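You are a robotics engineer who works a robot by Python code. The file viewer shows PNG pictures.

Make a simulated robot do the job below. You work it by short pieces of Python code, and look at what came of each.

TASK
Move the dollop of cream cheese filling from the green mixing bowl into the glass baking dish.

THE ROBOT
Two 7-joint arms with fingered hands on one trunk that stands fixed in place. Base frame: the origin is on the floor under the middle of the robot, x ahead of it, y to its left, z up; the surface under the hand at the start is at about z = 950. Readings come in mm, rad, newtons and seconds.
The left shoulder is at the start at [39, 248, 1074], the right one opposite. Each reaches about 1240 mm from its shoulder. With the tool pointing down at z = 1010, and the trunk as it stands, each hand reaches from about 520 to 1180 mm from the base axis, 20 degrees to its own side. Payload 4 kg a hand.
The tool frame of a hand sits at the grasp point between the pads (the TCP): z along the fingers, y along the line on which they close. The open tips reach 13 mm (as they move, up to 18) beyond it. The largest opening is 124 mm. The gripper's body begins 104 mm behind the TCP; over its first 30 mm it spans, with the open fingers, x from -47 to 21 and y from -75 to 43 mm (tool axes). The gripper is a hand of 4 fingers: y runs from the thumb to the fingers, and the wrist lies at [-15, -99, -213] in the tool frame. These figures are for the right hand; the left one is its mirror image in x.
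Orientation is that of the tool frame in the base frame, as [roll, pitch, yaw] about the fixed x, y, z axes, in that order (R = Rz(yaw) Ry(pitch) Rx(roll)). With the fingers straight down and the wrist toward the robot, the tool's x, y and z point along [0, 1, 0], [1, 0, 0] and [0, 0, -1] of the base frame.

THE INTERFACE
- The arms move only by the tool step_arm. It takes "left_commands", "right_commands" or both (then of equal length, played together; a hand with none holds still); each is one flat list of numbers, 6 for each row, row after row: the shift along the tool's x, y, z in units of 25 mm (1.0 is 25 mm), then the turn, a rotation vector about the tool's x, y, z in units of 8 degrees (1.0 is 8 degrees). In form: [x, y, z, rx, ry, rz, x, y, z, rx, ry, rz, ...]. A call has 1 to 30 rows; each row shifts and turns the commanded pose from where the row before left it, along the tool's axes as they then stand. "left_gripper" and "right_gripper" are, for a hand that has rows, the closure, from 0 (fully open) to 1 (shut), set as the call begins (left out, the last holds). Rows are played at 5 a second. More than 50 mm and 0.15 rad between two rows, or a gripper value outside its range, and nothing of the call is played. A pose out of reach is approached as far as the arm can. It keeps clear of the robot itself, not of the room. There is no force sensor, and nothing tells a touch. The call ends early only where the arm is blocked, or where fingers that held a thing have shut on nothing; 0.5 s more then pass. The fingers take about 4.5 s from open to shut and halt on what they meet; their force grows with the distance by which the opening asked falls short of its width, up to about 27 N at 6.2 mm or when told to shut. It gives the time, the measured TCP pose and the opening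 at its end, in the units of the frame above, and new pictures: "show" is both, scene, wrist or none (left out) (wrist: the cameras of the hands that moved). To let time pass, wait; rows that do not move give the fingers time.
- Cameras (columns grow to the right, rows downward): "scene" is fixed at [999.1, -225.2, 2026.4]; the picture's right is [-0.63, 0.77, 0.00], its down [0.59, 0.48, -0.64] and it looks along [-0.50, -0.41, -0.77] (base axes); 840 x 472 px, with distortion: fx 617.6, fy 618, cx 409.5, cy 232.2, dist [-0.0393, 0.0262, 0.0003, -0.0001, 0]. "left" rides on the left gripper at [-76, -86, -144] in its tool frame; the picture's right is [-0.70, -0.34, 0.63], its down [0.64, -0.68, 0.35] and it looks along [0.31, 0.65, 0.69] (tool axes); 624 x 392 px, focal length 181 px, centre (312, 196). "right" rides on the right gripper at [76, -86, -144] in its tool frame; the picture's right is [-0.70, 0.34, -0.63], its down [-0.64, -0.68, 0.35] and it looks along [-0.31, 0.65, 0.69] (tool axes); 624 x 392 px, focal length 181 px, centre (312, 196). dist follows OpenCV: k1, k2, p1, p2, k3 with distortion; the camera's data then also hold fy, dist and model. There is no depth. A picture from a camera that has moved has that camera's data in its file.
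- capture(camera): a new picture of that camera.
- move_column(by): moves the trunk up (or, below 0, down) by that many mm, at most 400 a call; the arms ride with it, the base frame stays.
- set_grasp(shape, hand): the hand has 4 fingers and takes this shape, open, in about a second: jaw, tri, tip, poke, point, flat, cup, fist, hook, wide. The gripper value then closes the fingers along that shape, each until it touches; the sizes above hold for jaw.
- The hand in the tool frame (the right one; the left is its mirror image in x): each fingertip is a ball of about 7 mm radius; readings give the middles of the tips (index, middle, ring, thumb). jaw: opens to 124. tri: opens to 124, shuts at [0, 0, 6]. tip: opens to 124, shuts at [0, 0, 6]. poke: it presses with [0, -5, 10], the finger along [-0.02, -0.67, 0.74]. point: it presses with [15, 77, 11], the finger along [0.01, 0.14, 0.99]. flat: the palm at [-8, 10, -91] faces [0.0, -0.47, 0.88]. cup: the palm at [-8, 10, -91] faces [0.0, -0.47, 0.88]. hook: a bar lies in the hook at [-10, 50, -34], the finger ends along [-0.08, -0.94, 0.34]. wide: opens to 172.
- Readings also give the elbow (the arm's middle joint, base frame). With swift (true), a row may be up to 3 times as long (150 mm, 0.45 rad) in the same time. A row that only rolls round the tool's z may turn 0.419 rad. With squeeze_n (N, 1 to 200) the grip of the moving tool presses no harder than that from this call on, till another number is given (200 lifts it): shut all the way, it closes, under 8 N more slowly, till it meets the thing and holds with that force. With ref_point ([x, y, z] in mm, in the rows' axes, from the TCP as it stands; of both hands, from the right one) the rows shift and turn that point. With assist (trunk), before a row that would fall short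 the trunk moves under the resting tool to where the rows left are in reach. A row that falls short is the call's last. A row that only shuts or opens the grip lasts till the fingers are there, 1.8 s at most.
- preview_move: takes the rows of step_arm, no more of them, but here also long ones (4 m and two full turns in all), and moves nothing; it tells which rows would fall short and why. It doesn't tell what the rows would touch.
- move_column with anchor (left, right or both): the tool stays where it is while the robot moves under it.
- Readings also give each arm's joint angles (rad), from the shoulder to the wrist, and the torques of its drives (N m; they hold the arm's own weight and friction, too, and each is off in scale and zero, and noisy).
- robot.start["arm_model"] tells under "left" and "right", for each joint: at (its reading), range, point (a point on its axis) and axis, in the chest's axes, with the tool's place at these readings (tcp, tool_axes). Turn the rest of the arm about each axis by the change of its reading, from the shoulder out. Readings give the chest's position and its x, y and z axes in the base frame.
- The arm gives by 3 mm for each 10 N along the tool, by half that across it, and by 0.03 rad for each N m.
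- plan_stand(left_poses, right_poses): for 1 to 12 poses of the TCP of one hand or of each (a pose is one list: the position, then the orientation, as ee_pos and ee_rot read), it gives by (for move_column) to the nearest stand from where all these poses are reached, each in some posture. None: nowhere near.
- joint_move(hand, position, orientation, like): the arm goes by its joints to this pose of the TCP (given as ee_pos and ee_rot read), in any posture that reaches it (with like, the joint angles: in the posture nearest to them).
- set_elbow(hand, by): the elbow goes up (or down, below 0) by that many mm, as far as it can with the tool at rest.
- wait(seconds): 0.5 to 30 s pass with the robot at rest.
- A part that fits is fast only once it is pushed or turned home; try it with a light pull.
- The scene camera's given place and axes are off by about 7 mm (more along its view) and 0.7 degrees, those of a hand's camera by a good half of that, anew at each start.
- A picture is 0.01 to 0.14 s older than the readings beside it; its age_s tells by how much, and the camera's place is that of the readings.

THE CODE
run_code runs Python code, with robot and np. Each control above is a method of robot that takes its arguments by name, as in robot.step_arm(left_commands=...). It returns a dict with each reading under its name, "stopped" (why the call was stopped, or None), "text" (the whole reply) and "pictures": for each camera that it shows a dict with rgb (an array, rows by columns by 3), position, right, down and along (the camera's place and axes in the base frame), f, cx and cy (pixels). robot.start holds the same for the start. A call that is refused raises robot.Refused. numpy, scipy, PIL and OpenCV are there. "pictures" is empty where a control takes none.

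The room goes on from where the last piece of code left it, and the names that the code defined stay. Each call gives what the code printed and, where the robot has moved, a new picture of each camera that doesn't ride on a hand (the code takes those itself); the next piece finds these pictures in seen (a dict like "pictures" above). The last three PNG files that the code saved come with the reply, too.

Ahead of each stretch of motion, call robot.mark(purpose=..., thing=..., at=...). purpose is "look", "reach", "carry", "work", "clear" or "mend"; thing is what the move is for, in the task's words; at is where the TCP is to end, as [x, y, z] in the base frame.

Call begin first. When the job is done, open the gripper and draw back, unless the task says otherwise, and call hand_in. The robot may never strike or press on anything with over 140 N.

Request:
begin()

```text
The code runs in /workdir/runs/start0.
clock: 0.0
left_ee_pos: [764.0, -19.3, 1266.6]
left_ee_rot: [-3.139, -0.002, 1.572]
left_opening: 124.0
left_shape: jaw
left_fingertips: [[-7.5, 68.9, 5.3], [8.6, 68.0, 4.7], [25.6, 69.2, 0.2], [-0.4, -68.8, 0.6]]
left_joint angles: [1.84, 0.23, -0.874, 1.496, 0.96, -2.016, 0.941]
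left_joint torques: [46.23, -1.94, 11.59, -0.41, -0.32, 0.33, 0.3]
left_elbow: [544.7, 340.4, 1160.9]
right_ee_pos: [507.2, -537.6, 1272.5]
right_ee_rot: [-3.141, 0.0, 1.57]
right_opening: 123.8
right_shape: jaw
right_fingertips: [[8.0, 69.0, 5.2], [-8.7, 69.1, 5.5], [-25.7, 70.9, 0.4], [0.1, -69.3, 0.3]]
right_joint angles: [0.443, 1.939, 0.332, 1.936, 1.883, -1.419, 0.463]
right_joint torques: [11.64, 36.22, 10.3, -7.97, -0.2, 0.36, 0.53]
right_elbow: [14.7, -728.4, 1273.8]
trunk travel left (down, up): [-237.0, 241.0]
chest position: [3.1, -4.1, 1078.3]
chest axes: [[0.9896, 0.0001, -0.144], [0.0004, 1.0, 0.0036], [0.144, -0.0036, 0.9896]]
at 0 s; pictures: scene
```

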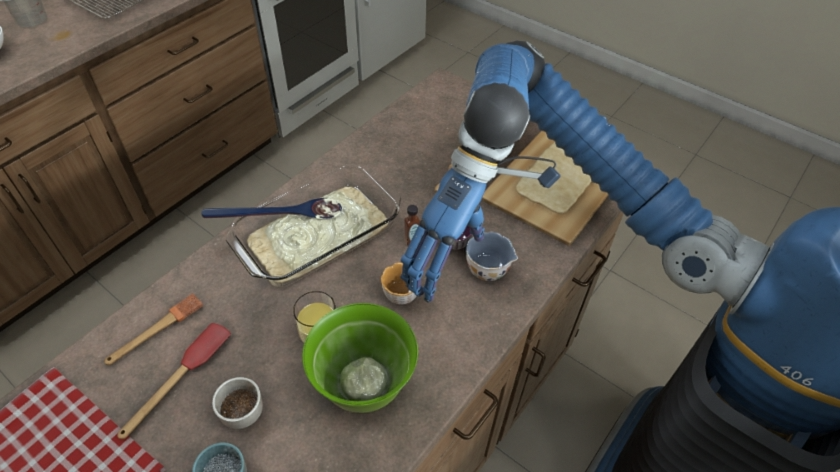

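```python
from PIL import Image
import cv2, json
print(robot.start.keys())
print(robot.start['text'])
print(robot.start['arm_model'])
pics={}
for c in ['scene','left','right']:
    r=robot.capture(camera=c)
    p=r['pictures'][c]; pics[c]=p
    print(c,{k:(v if k!='rgb' else v.shape) for k,v in p.items()})
    im=Image.fromarray(p['rgb']); im=im.resize((im.width*2,im.height*2),Image.LANCZOS); im.save(c+'0.png')
```

```text
dict_keys(['stopped', 'text', 'clock', 'left_ee_pos', 'left_ee_rot', 'left_opening', 'left_shape', 'left_fingertips', 'left_joint angles', 'left_joint torques', 'left_elbow', 'right_ee_pos', 'right_ee_rot', 'right_opening', 'right_shape', 'right_fingertips', 'right_joint angles', 'right_joint torques', 'right_elbow', 'trunk travel left (down, up)', 'chest position', 'chest axes', 'pictures', 'arm_model'])
clock: 0.0
left_ee_pos: [764.0, -19.3, 1266.6]
left_ee_rot: [-3.139, -0.002, 1.572]
left_opening: 124.0
left_shape: jaw
left_fingertips: [[-7.5, 68.9, 5.3], [8.6, 68.0, 4.7], [25.6, 69.2, 0.2], [-0.4, -68.8, 0.6]]
left_joint angles: [1.84, 0.23, -0.874, 1.496, 0.96, -2.016, 0.941]
left_joint torques: [46.23, -1.94, 11.59, -0.41, -0.32, 0.33, 0.3]
left_elbow: [544.7, 340.4, 1160.9]
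right_ee_pos: [507.2, -537.6, 1272.5]
right_ee_rot: [-3.141, 0.0, 1.57]
right_opening: 123.8
right_shape: jaw
right_fingertips: [[8.0, 69.0, 5.2], [-8.7, 69.1, 5.5], [-25.7, 70.9, 0.4], [0.1, -69.3, 0.3]]
right_joint angles: [0.443, 1.939, 0.332, 1.936, 1.883, -1.419, 0.463]
right_joint torques: [11.64, 36.22, 10.3, -7.97, -0.2, 0.36, 0.53]
right_elbow: [14.7, -728.4, 1273.8]
trunk travel left (down, up): [-237.0, 241.0]
chest position: [3.1, -4.1, 1078.3]
chest axes: [[0.9896, 0.0001, -0.144], [0.0004, 1.0, 0.0036], [0.144, -0.0036, 0.9896]]
{'left': {'at': [1.8387, 0.23126, -0.87371, 1.49627, 0.96028, -2.01586, 0.94003], 'range': [[-1.15192, 2.96706], [-0.40143, 2.56563], [-2.56563, 2.56563], [0.03491, 2.51327], [-2.86234, 2.86234], [-2.00713, 2.00713], [-3.00197, 3.00197]], 'point': [[35.2, 166.6, 0.9], [35.2, 251.9, 0.6], [181.5, 287.7, 41.3], [522.7, 344.1, 160.8], [567.0, 243.1, 273.8], [588.6, 6.6, 497.7], [627.7, 6.3, 459.1]], 'axis': [[-0.0005, -1.0, 0.0035], [-0.269, 0.0035, 0.9631], [-0.9376, -0.2296, -0.261], [0.3476, -0.6276, -0.6967], [-0.0661, 0.7248, -0.6858], [-0.5671, -0.5928, -0.5718], [-0.7125, 0.0049, 0.7016]], 'slides': [False, False, False, False, False, False, False], 'tcp': [717.8, -9.7, 301.4], 'tool_axes': [[0.0008, 1.0, -0.0062], [0.9892, 0.0001, 0.1468], [0.1468, -0.0062, -0.9891]]}, 'right': {'at': [0.44401, 1.93976, 0.33214, 1.9347, 1.88251, -1.41913, 0.46286], 'range': [[-1.15192, 2.96706], [-0.40143, 2.56563], [-2.56563, 2.56563], [0.03491, 2.51327], [-2.86234, 2.86234], [-2.00713, 2.00713], [-3.00197, 3.00197]], 'point': [[35.0, -158.9, 2.1], [35.0, -244.2, 2.4], [10.5, -389.5, 53.6], [-20.3, -724.2, 198.1], [95.7, -686.4, 298.4], [333.6, -541.6, 468.7], [372.8, -541.9, 430.1]], 'axis': [[-0.0005, -1.0, 0.0035], [-0.9012, -0.0011, -0.4334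], [-0.1568, -0.9314, 0.3283], [-0.6759, 0.3436, 0.652], [0.7288, 0.4434, 0.5218], [0.3118, -0.8933, 0.3237], [0.7127, -0.0054, -0.7014]], 'slides': [False, False, False, False, False, False, False], 'tcp': [463.0, -528.0, 272.2], 'tool_axes': [[0.0015, 1.0, -0.0061], [0.9891, -0.0006, 0.1471], [0.1471, -0.0063, -0.9891]]}}
scene {'position': array([ 999.1, -225.2, 2026.4]), 'right': array([-0.6323,  0.7747,  0.    ]), 'down': array([ 0.5932,  0.4841, -0.6433]), 'along': array([-0.4984, -0.4067, -0.7656]), 'f': 617.6, 'cx': 409.5, 'cy': 232.2, 'fy': 618.0, 'dist': array([-0.0393,  0.0262,  0.0003, -0.0001,  0.    ]), 'model': 'radial', 'age_s': 0.116, 'rgb': (472, 840, 3)}
left {'position': array([ 679.1,  -95.8, 1411.1]), 'right': array([-0.338 , -0.695 , -0.6346]), 'down': array([-0.682 ,  0.6455, -0.3438]), 'along': array([ 0.6486,  0.3166, -0.6922]), 'f': 180.6, 'cx': 312.0, 'cy': 196.0, 'age_s': 0.024, 'rgb': (392, 624, 3)}
right {'position': array([ 420.7, -460.8, 1416.5]), 'right': array([ 0.335 , -0.6974,  0.6335]), 'down': array([-0.6836, -0.6426, -0.346 ]), 'along': array([ 0.6484, -0.3172, -0.6921]), 'f': 180.6, 'cx': 312.0, 'cy': 196.0, 'age_s': 0.048, 'rgb': (392, 624, 3)}
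at 0 s; pictures: scene0.png, left0.png, right0.png
```

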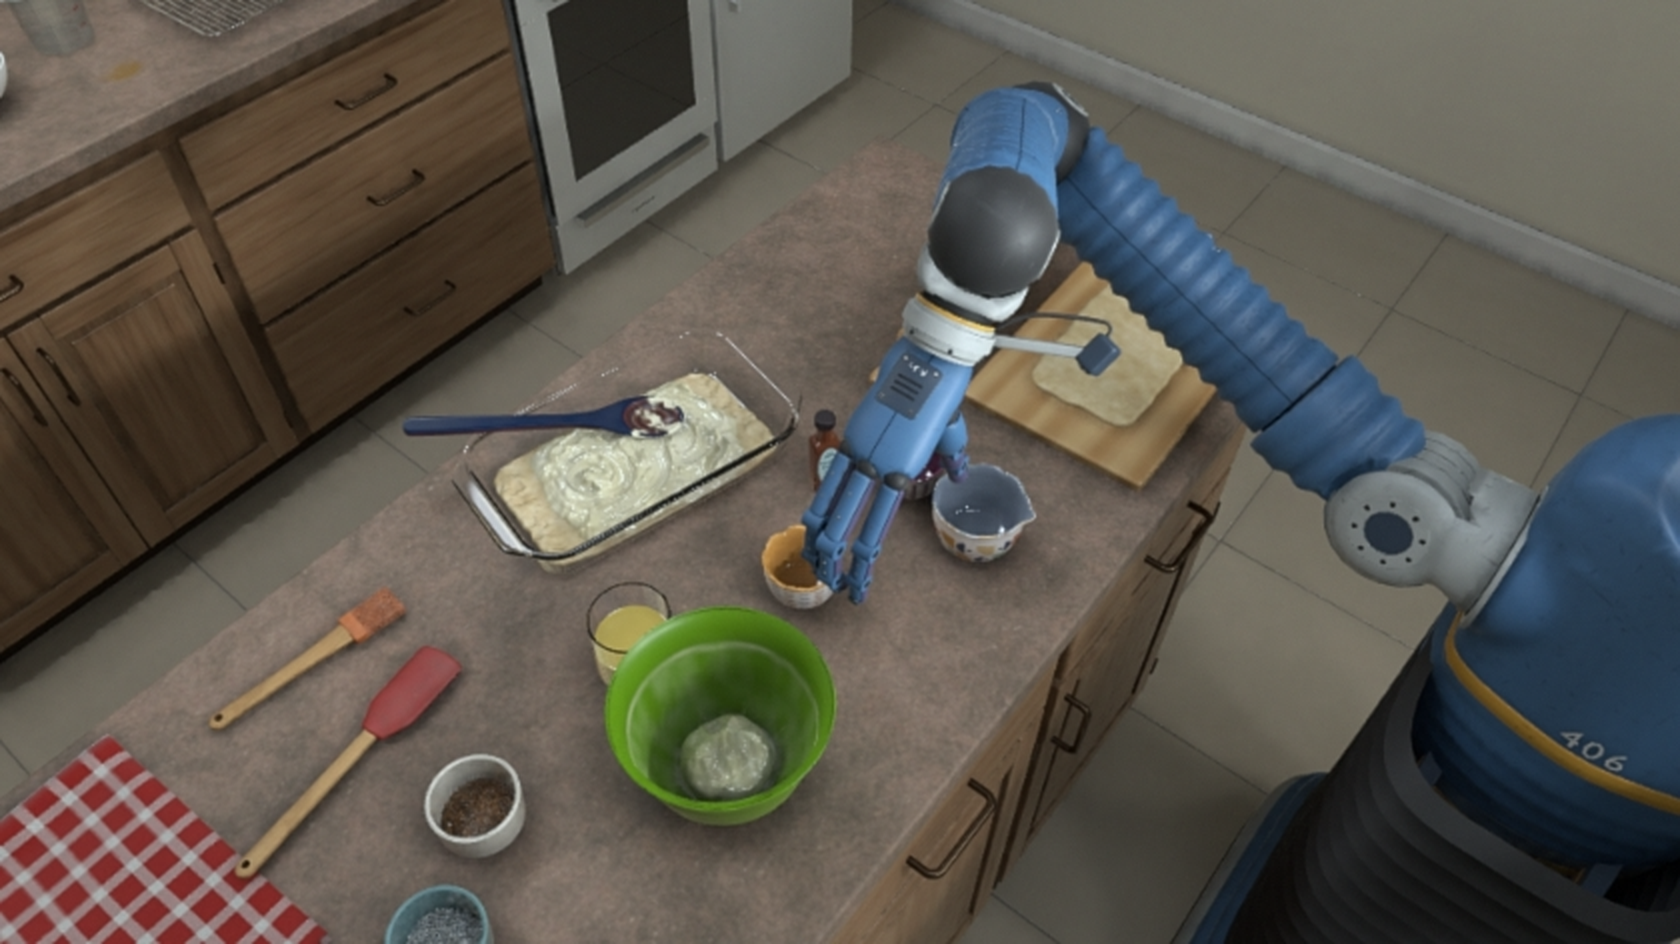

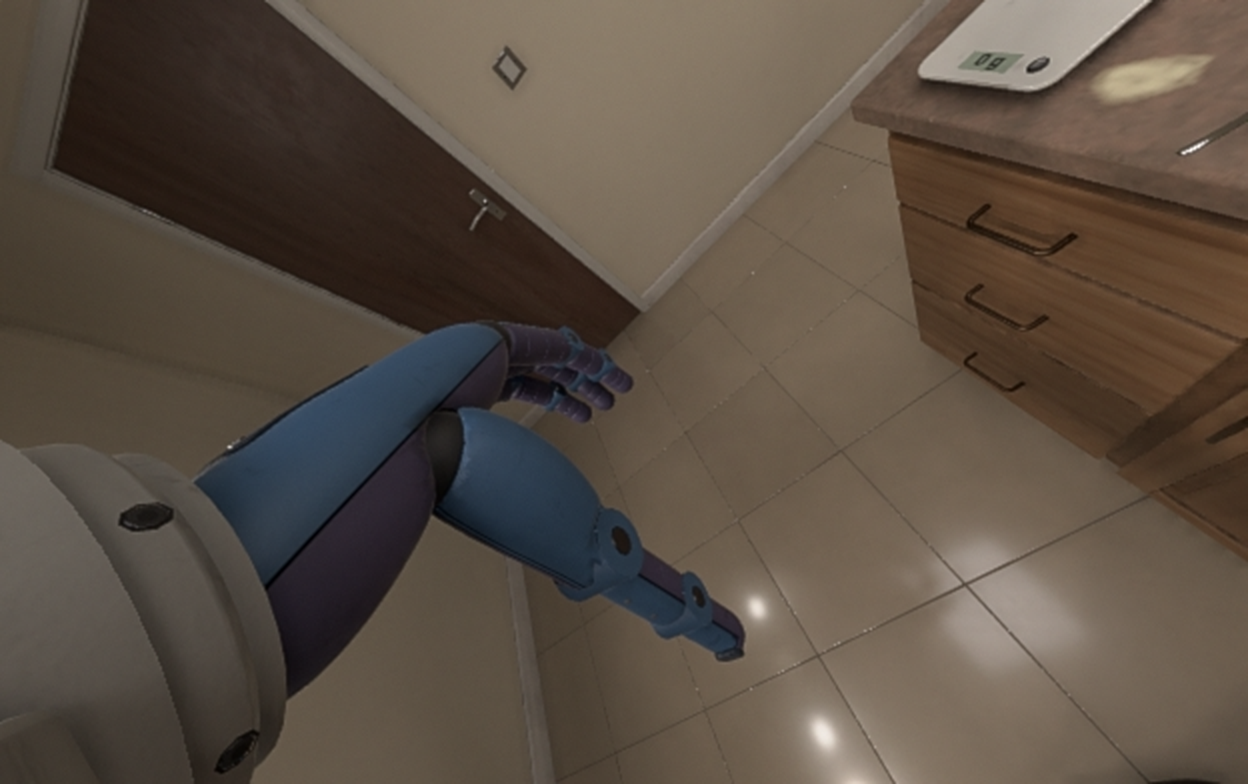

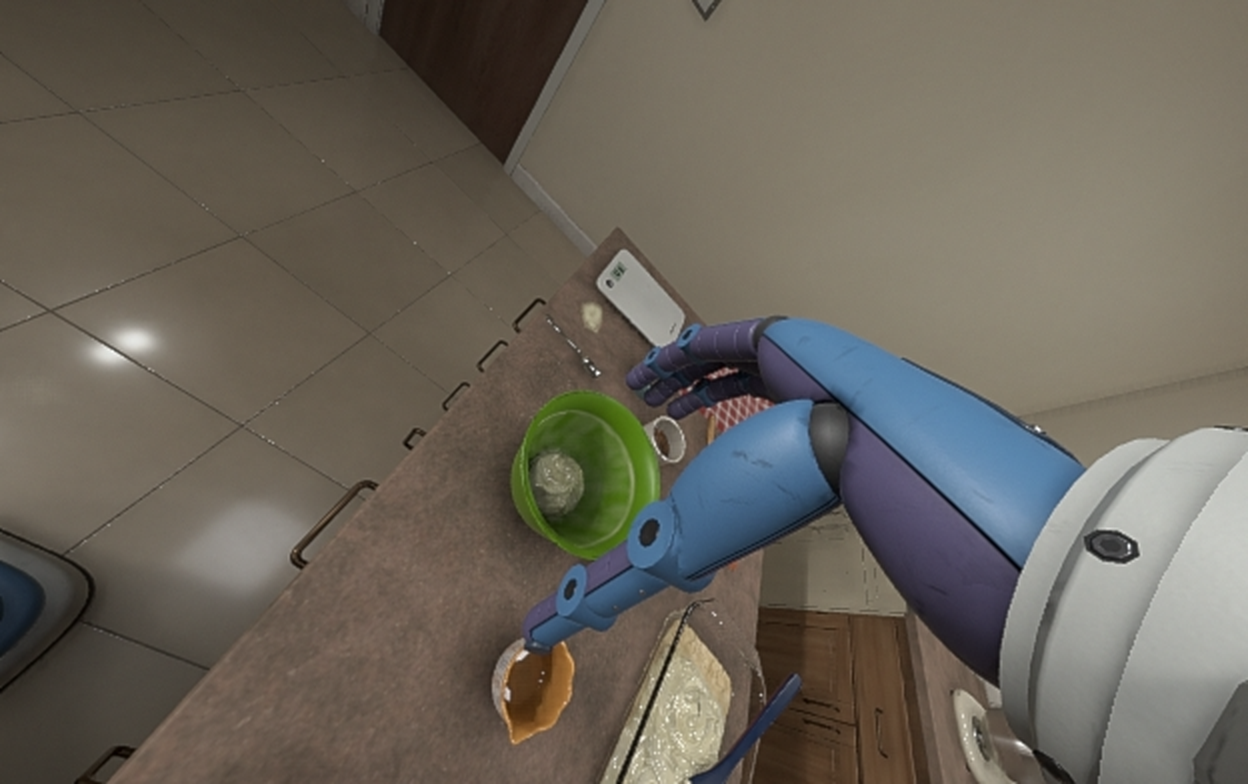

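```python
from scipy.spatial.transform import Rotation as Rot
def ray(p,u,v):
    f=p['f']; fy=p.get('fy',f)
    if 'dist' in p:
        K=np.array([[f,0,p['cx']],[0,fy,p['cy']],[0,0,1]])
        x,y=cv2.undistortPoints(np.array([[[u,v]]],float),K,np.array(p['dist'],float))[0,0]
    else:
        x,y=(u-p['cx'])/f,(v-p['cy'])/fy
    d=x*np.array(p['right'])+y*np.array(p['down'])+np.array(p['along'])
    return np.array(p['position'],float),d/np.linalg.norm(d)
def onz(p,u,v,z):
    o,d=ray(p,u,v); return o+d*(z-o[2])/d[2]
def proj(p,X):
    X=np.atleast_2d(np.array(X,float))-np.array(p['position'])
    x=X@np.array(p['right']);y=X@np.array(p['down']);z=X@np.array(p['along'])
    x=x/z;y=y/z
    if 'dist' in p:
        k1,k2,p1,p2,k3=p['dist'];r2=x*x+y*y;s=1+k1*r2+k2*r2*r2+k3*r2**3
        x,y=x*s+2*p1*x*y+p2*(r2+2*x*x),y*s+p1*(r2+2*y*y)+2*p2*x*y
    return np.c_[x*p['f']+p['cx'],y*p.get('fy',p['f'])+p['cy']]
def tri(*obs):
    A=np.zeros((3,3));b=np.zeros(3);rs=[]
    for p,u,v in obs:
        o,d=ray(p,u,v);M=np.eye(3)-np.outer(d,d);A+=M;b+=M@o;rs.append((o,M))
    X=np.linalg.solve(A,b)
    return X,[round(float(np.linalg.norm(M@(X-o))),1) for o,M in rs]
def crop(p,x0,y0,x1,y1,s,name,grid=10,marks=None):
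    rgb=p['rgb'] if isinstance(p,dict) else p
    im=cv2.resize(rgb[y0:y1,x0:x1],None,fx=s,fy=s,interpolation=cv2.INTER_CUBIC).copy()
    if grid:
        for x in range((x0//grid+1)*grid,x1,grid):
            X=int((x-x0+.5)*s);cv2.line(im,(X,0),(X,8),(255,255,0),1)
            if x%(2*grid)==0: cv2.putText(im,str(x),(X-12,20),0,.4,(255,255,0),1)
        for y in range((y0//grid+1)*grid,y1,grid):
            Y=int((y-y0+.5)*s);cv2.line(im,(0,Y),(8,Y),(255,255,0),1)
            if y%(2*grid)==0: cv2.putText(im,str(y),(10,Y+4),0,.4,(255,255,0),1)
    if marks is not None:
        for pts,col in marks:
            for u,v in pts:
                if np.isfinite(u) and abs(u)<5000 and abs(v)<5000: cv2.circle(im,(int((u-x0+.5)*s),int((v-y0+.5)*s)),2,col,-1)
    Image.fromarray(im).save(name)
S=pics['scene'];Rr=pics['right']
np.set_printoptions(precision=1,suppress=True,linewidth=160)
for n,(u,v) in dict(bowlbase=(364,385),spat_end=(122,434),spat_neck=(185,367),spat_tip=(221,328),edge1=(420,463),edge2=(620,215),dish=(300,240),brush=(108,361)).items():
    print(n,onz(S,u,v,950))
print(tri((S,364,378),(Rr,278,241)))
print(tri((S,202,213),(Rr,398,339)))
print(tri((S,236,398),(Rr,334,220)))
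crop(S,280,270,440,425,7,'a.png');crop(S,190,150,420,300,6,'b.png');crop(Rr,230,170,420,392,5,'c.png')
```

```text
bowlbase [ 644.5 -625.4  950. ]
spat_end [ 992.9 -898.2  950. ]
spat_neck [ 836.4 -918.2  950. ]
spat_tip [ 735.1 -932.4  950. ]
edge1 [ 692.7 -451.6  950. ]
edge2 [ -54.1 -448.4  950. ]
dish [ 472.3 -973.8  950. ]
brush [  924.7 -1045.5   950. ]
(array([ 634.5, -636.6,  953.2]), [2.6, 2.6])
(array([  583.5, -1157.9,  1013.1]), [3.6, 3.6])
(array([ 819.3, -782.6,  975.3]), [3.0, 3.0])
at 0 s; pictures: a.png, b.png, c.png
```

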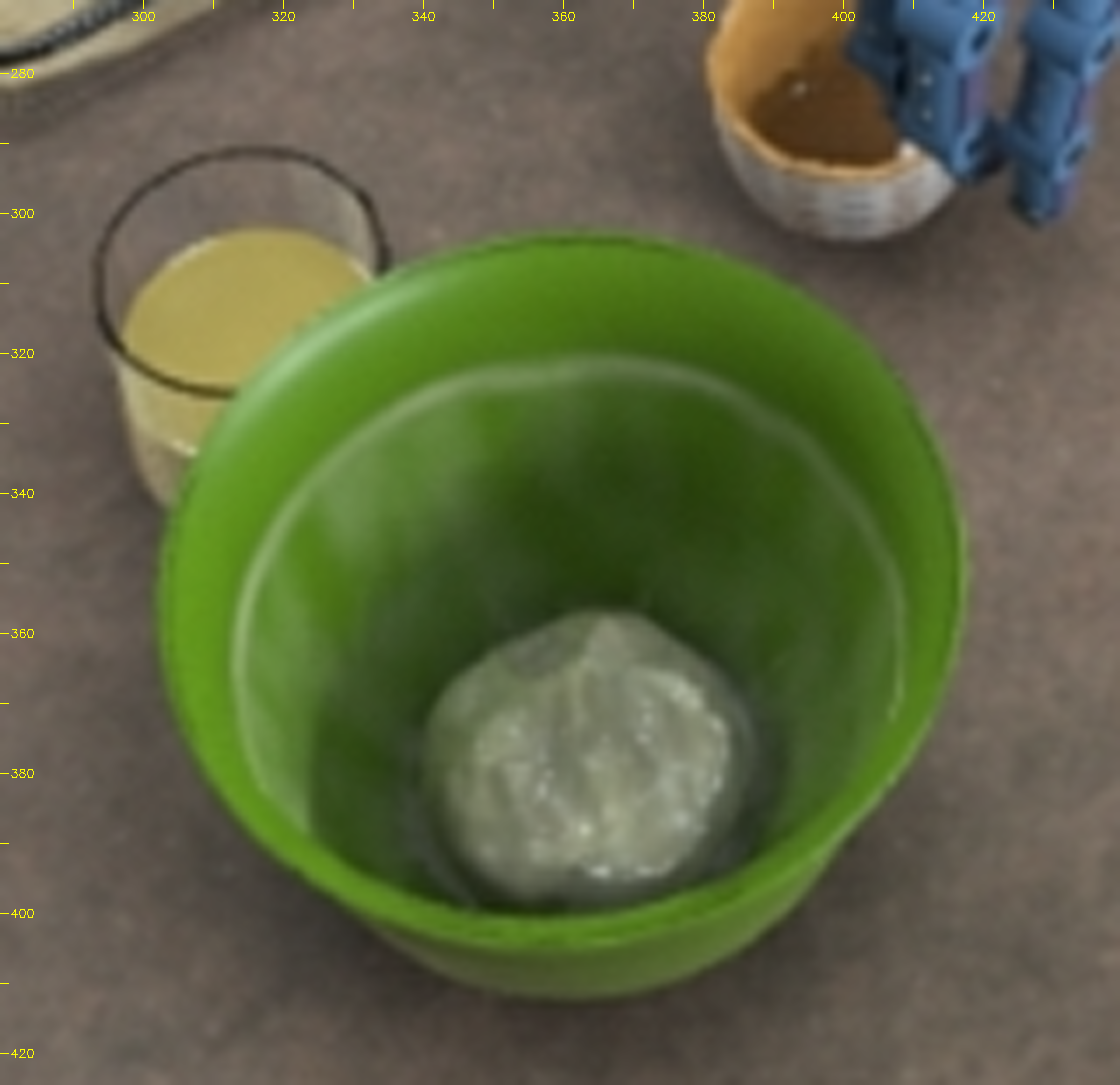

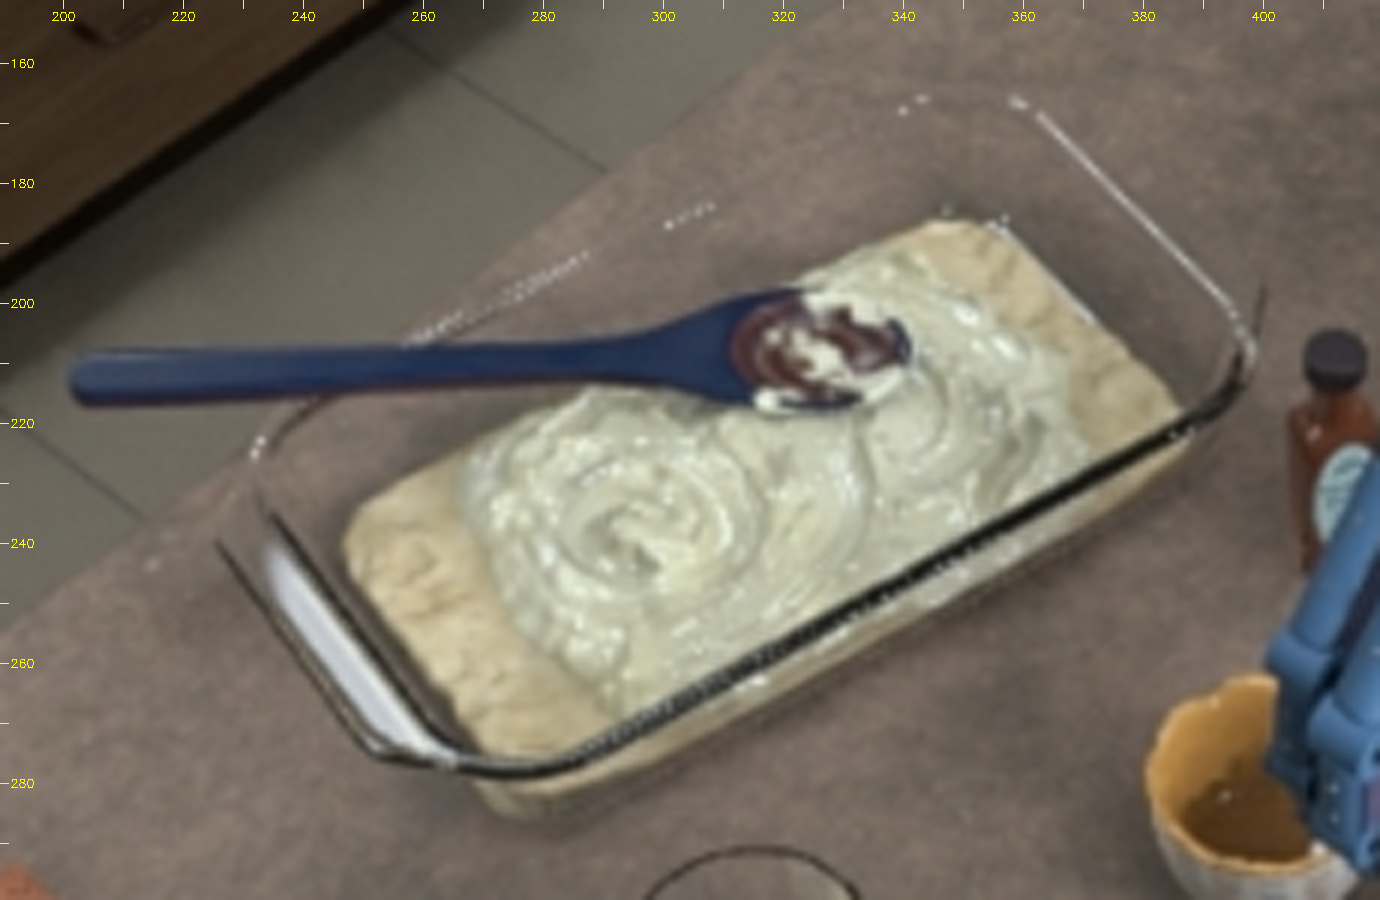

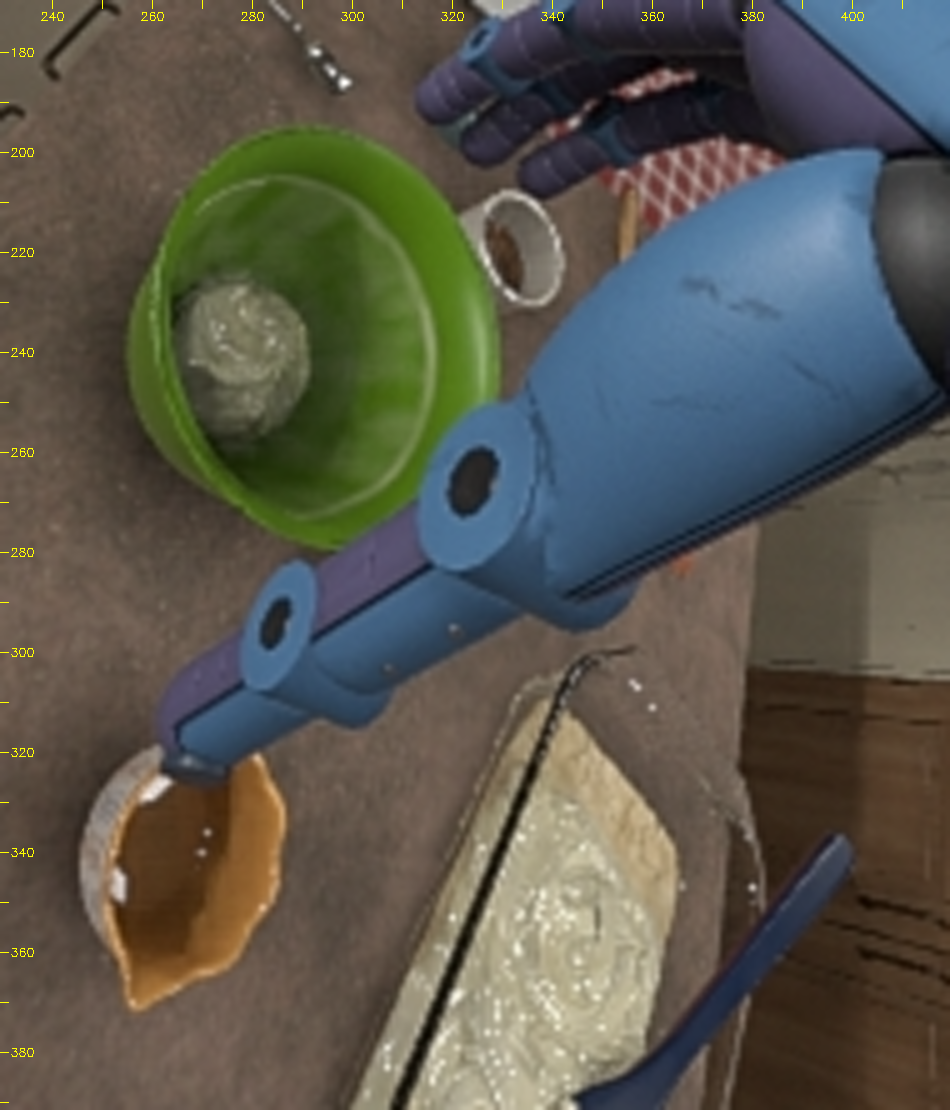

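```python
L=pics['left']
def avgcap(c,n=6):
    ps=[robot.capture(camera=c)['pictures'][c] for _ in range(n)]
    p=dict(ps[-1]); p['rgb']=np.mean([q['rgb'].astype(float) for q in ps],0).round().astype(np.uint8)
    print(np.abs(ps[0]['rgb'].astype(float)-ps[1]['rgb']).mean())
    return p
t=avgcap('right',2)
crop(Rr,240,100,360,200,9,'a.png');crop(L,410,0,624,110,6,'b.png');crop(Rr,245,185,345,285,10,'c.png')
```

```text
0.8804917800453514
at 0 s; pictures: a.png, b.png, c.png
```

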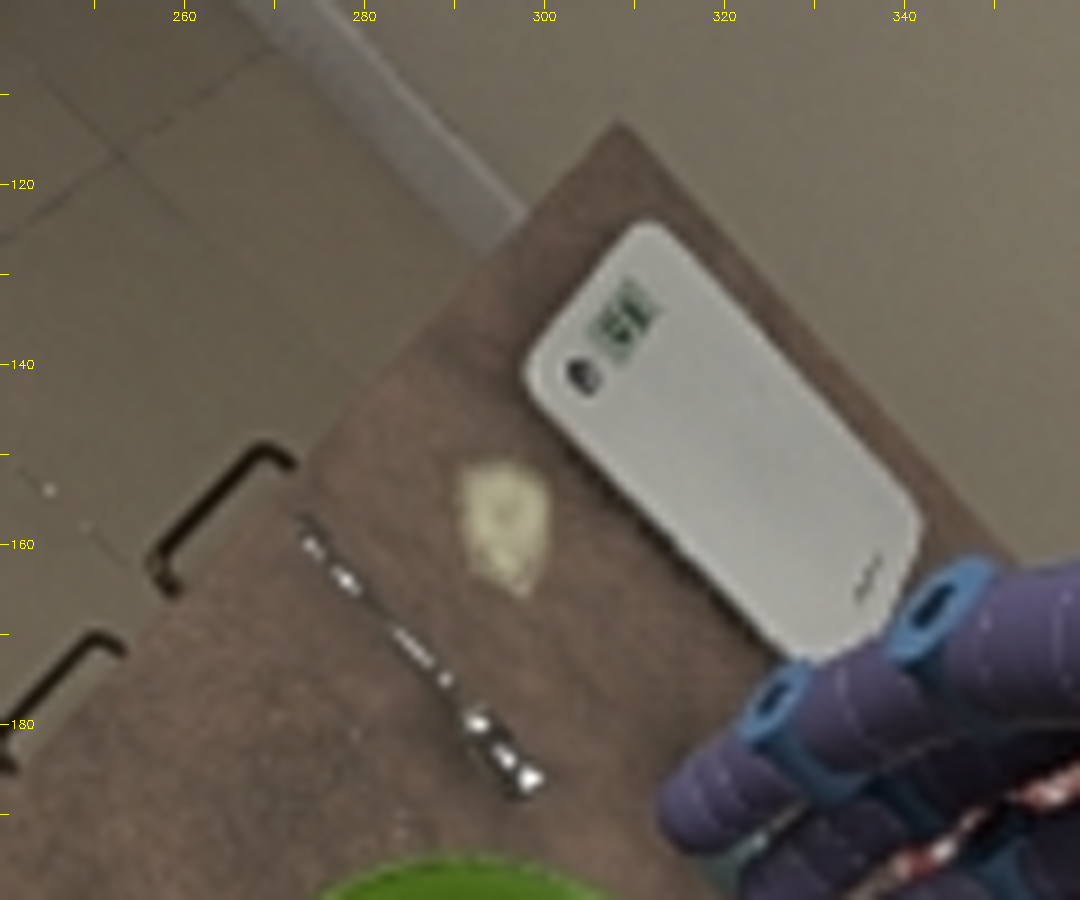

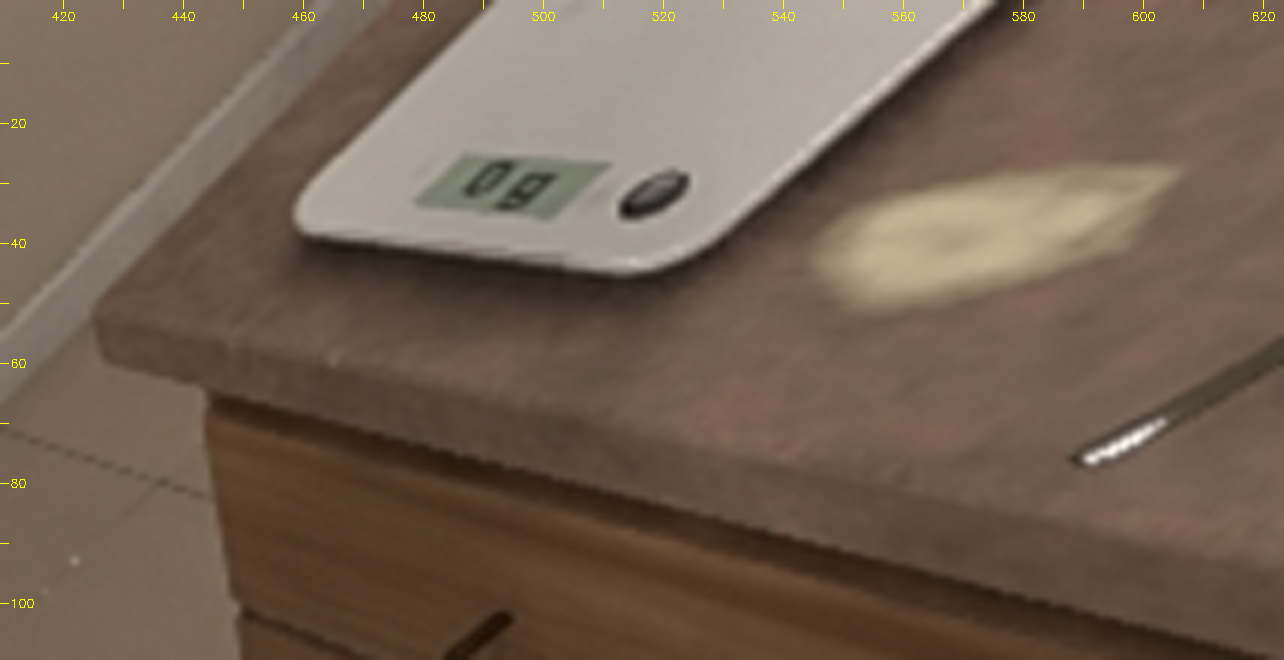

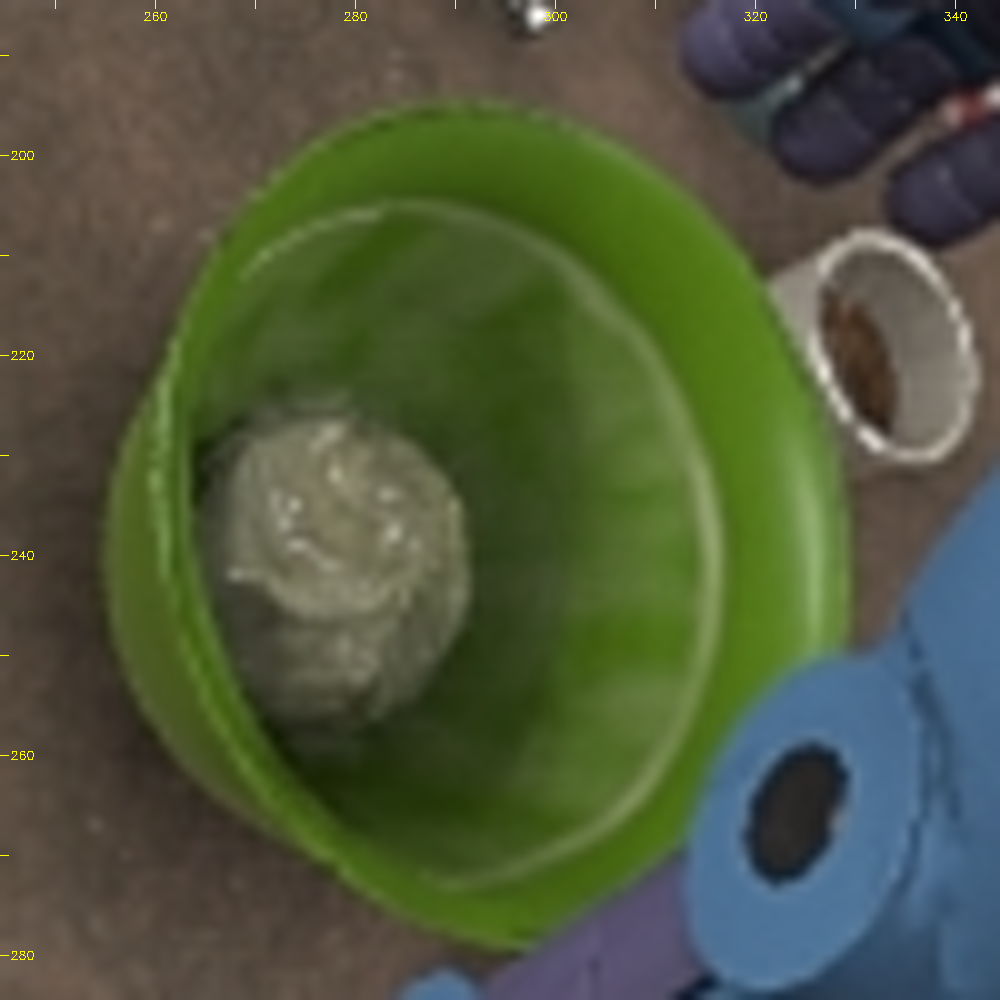

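```python
from scipy.optimize import least_squares
print('corner',tri((Rr,308.3,112.8),(L,425,52)))
print('stain',tri((Rr,295.5,156.5),(L,568,40)))
print('stain tip',tri((Rr,297.5,166),(L,606,28)))
print('button',tri((Rr,304.3,141.3),(L,518.5,32)))
print('spoon end',tri((Rr,273.2,157),(L,588,76.5)))
def px(x0,y0,s,pts): return np.array([[x0+a/s-.5,y0+b/s-.5] for a,b in pts])
rimS=px(280,270,7,[(158,590),(180,490),(240,392),(320,315),(400,266),(500,237),(590,230),(700,246),(800,295),(880,365),(940,455),(968,560),(950,680),(890,785),(800,870),(700,928),(570,950),(450,935),(340,890),(240,815),(180,705)])
rimR=px(245,185,10,[(470,98),(380,112),(290,163),(220,245),(175,335),(154,440),(160,560),(200,690),(260,795),(340,875),(430,930),(510,950),(850,560),(838,440),(790,320),(720,215),(640,150),(560,112)])
def circ(c,r,n=200):
    t=np.linspace(0,2*np.pi,n);return np.c_[c[0]+r*np.cos(t),c[1]+r*np.sin(t),np.full(n,c[2])]
def fitcirc(obs,x0):
    def res(x):
        return np.concatenate([[np.linalg.norm(onz(p,u,v,x[2])[:2]-x[:2])-x[3] for u,v in pts] for p,pts in obs])
    s=least_squares(res,x0);return s.x,np.sqrt(np.mean(s.fun**2))
print('rim',fitcirc([(S,rimS),(Rr,rimR)],[640,-630,1050,100]))
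for z in (1020,1040,1060,1080):
    for p,pts in ((S,rimS),(Rr,rimR)):
        P=np.array([onz(p,u,v,z)[:2] for u,v in pts]);s=least_squares(lambda x:np.linalg.norm(P-x[:2],axis=1)-x[2],[640,-630,100]);print(z,s.x,s.fun.std())
# counter edge
for z in (900,920,940,950):
    print(z,onz(S,420,463,z),onz(S,620,215,z),onz(Rr,308.3,112.8,z),onz(Rr,58,390,z))
# hand tips in scene
def pose(r,h): return np.array(r[h+'_ee_pos'],float),Rot.from_euler('xyz',r[h+'_ee_rot']).as_matrix()
P0,R0=pose(robot.start,'right')
tips=np.array(robot.start['right_fingertips'])@R0.T+P0
crop(S,380,190,540,320,8,'a.png',marks=[(proj(S,tips),(255,0,0))])
crop(Rr,230,170,420,392,5,'c.png',marks=[(proj(Rr,tips),(255,0,0))])
```

```text
corner (array([1252.2, -465.7,  938.7]), [3.2, 3.2])
stain (array([ 953.7, -538.6,  945.7]), [2.0, 2.0])
stain tip (array([ 923.1, -565.9,  946. ]), [1.6, 1.6])
button (array([1037.7, -528.3,  963.8]), [1.8, 1.8])
spoon end (array([ 869.9, -477.7,  946.4]), [2.1, 2.1])
rim (array([ 635.8, -635.9, 1059. ,  101.7]), np.float64(1.9453901303694716))
1020 [ 621.4 -650.5  105.4] 0.9595814377674937
1020 [ 658.5 -658.9  114.2] 0.7069168691148627
1040 [ 628.9 -642.1  103.3] 0.9405118543460305
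1040 [ 646.5 -648.9  108.5] 0.671259019474751
1060 [ 636.4 -633.6  101.3] 0.9214422709246697
1060 [ 634.5 -638.9  102.7] 0.6356011698346612
1080 [ 643.9 -625.2   99.2] 0.902372687503235
1080 [ 622.5 -628.9   97. ] 0.5999433201945832
900 [ 678.5 -462.1  900. ] [-103.  -458.8  900. ] [1326.  -467.3  900. ] [ 273.5 -467.8  900. ]
920 [ 684.2 -457.9  920. ] [ -83.4 -454.7  920. ] [1291.  -467.1  920. ] [ 279.2 -467.6  920. ]
940 [ 689.9 -453.7  940. ] [ -63.9 -450.5  940. ] [1255.9 -466.8  940. ] [ 284.9 -467.3  940. ]
950 [ 692.7 -451.6  950. ] [ -54.1 -448.4  950. ] [1238.4 -466.7  950. ] [ 287.8 -467.2  950. ]
at 0 s; pictures: a.png, c.png
```

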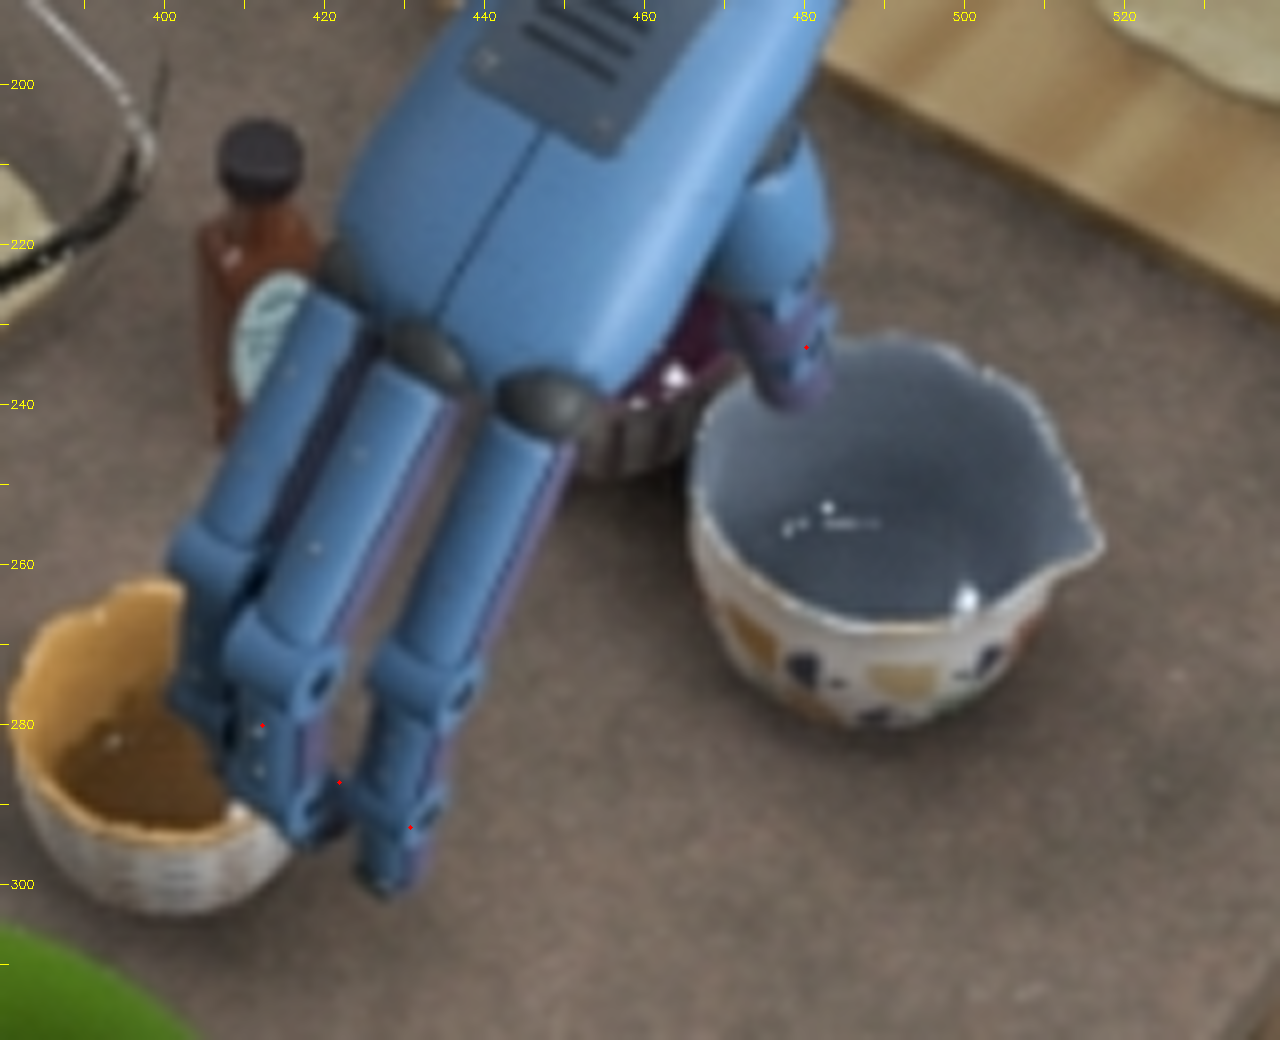

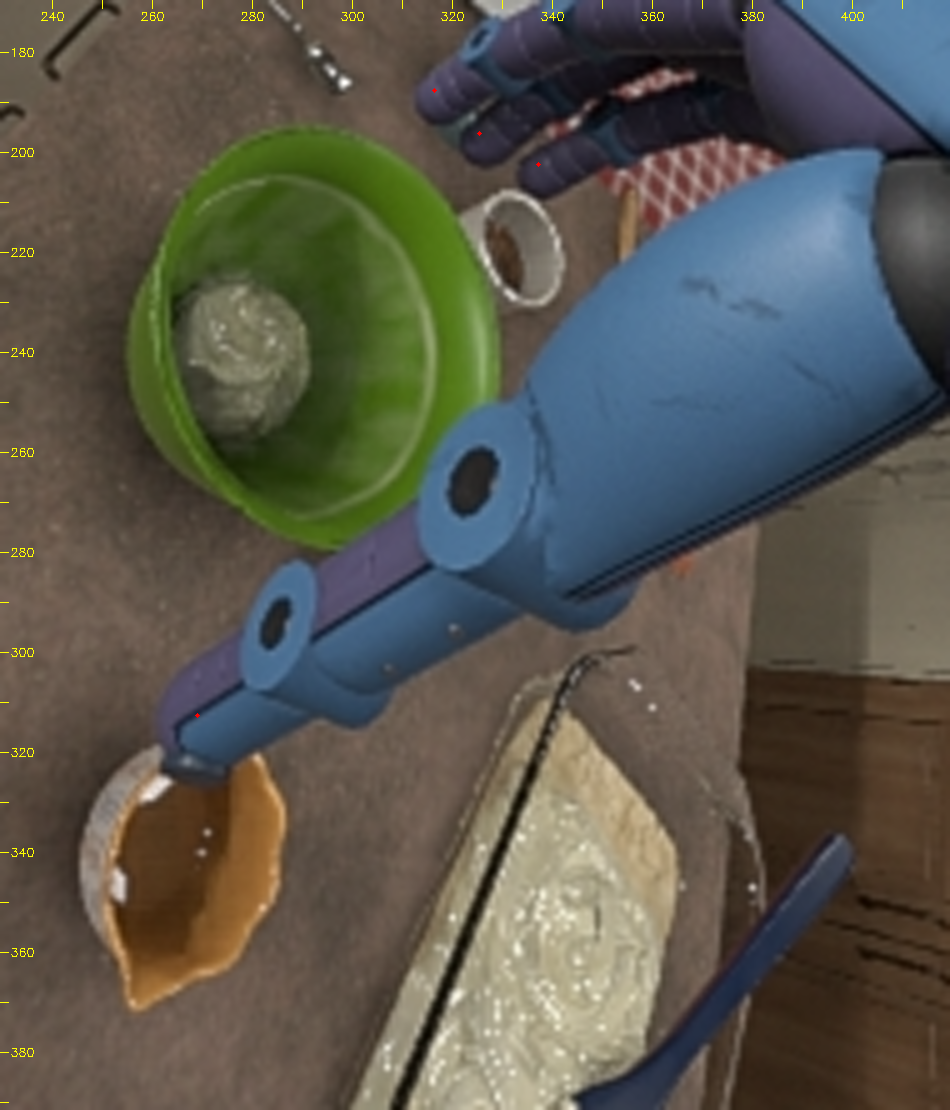

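```python
crop(S,380,290,600,472,5,'a.png',marks=[(proj(S,[[x,-466,948] for x in range(0,800,20)]),(255,0,0))])
def enh(p,x0,y0,x1,y1,g=0.7,gain=1.3):
    q=dict(p);a=p['rgb']/255.;q['rgb']=(np.clip(gain*a**g,0,1)*255).astype(np.uint8);return q
Sa=avgcap('scene',4)
crop(enh(Sa,0,0,0,0,0.8,1.4),325,340,405,420,12,'b.png',grid=5)
crop(enh(t,0,0,0,0,0.8,1.5),250,212,305,267,18,'c.png',grid=5)
```

```text
0.817894135055152
at 0 s; pictures: a.png, b.png, c.png
```

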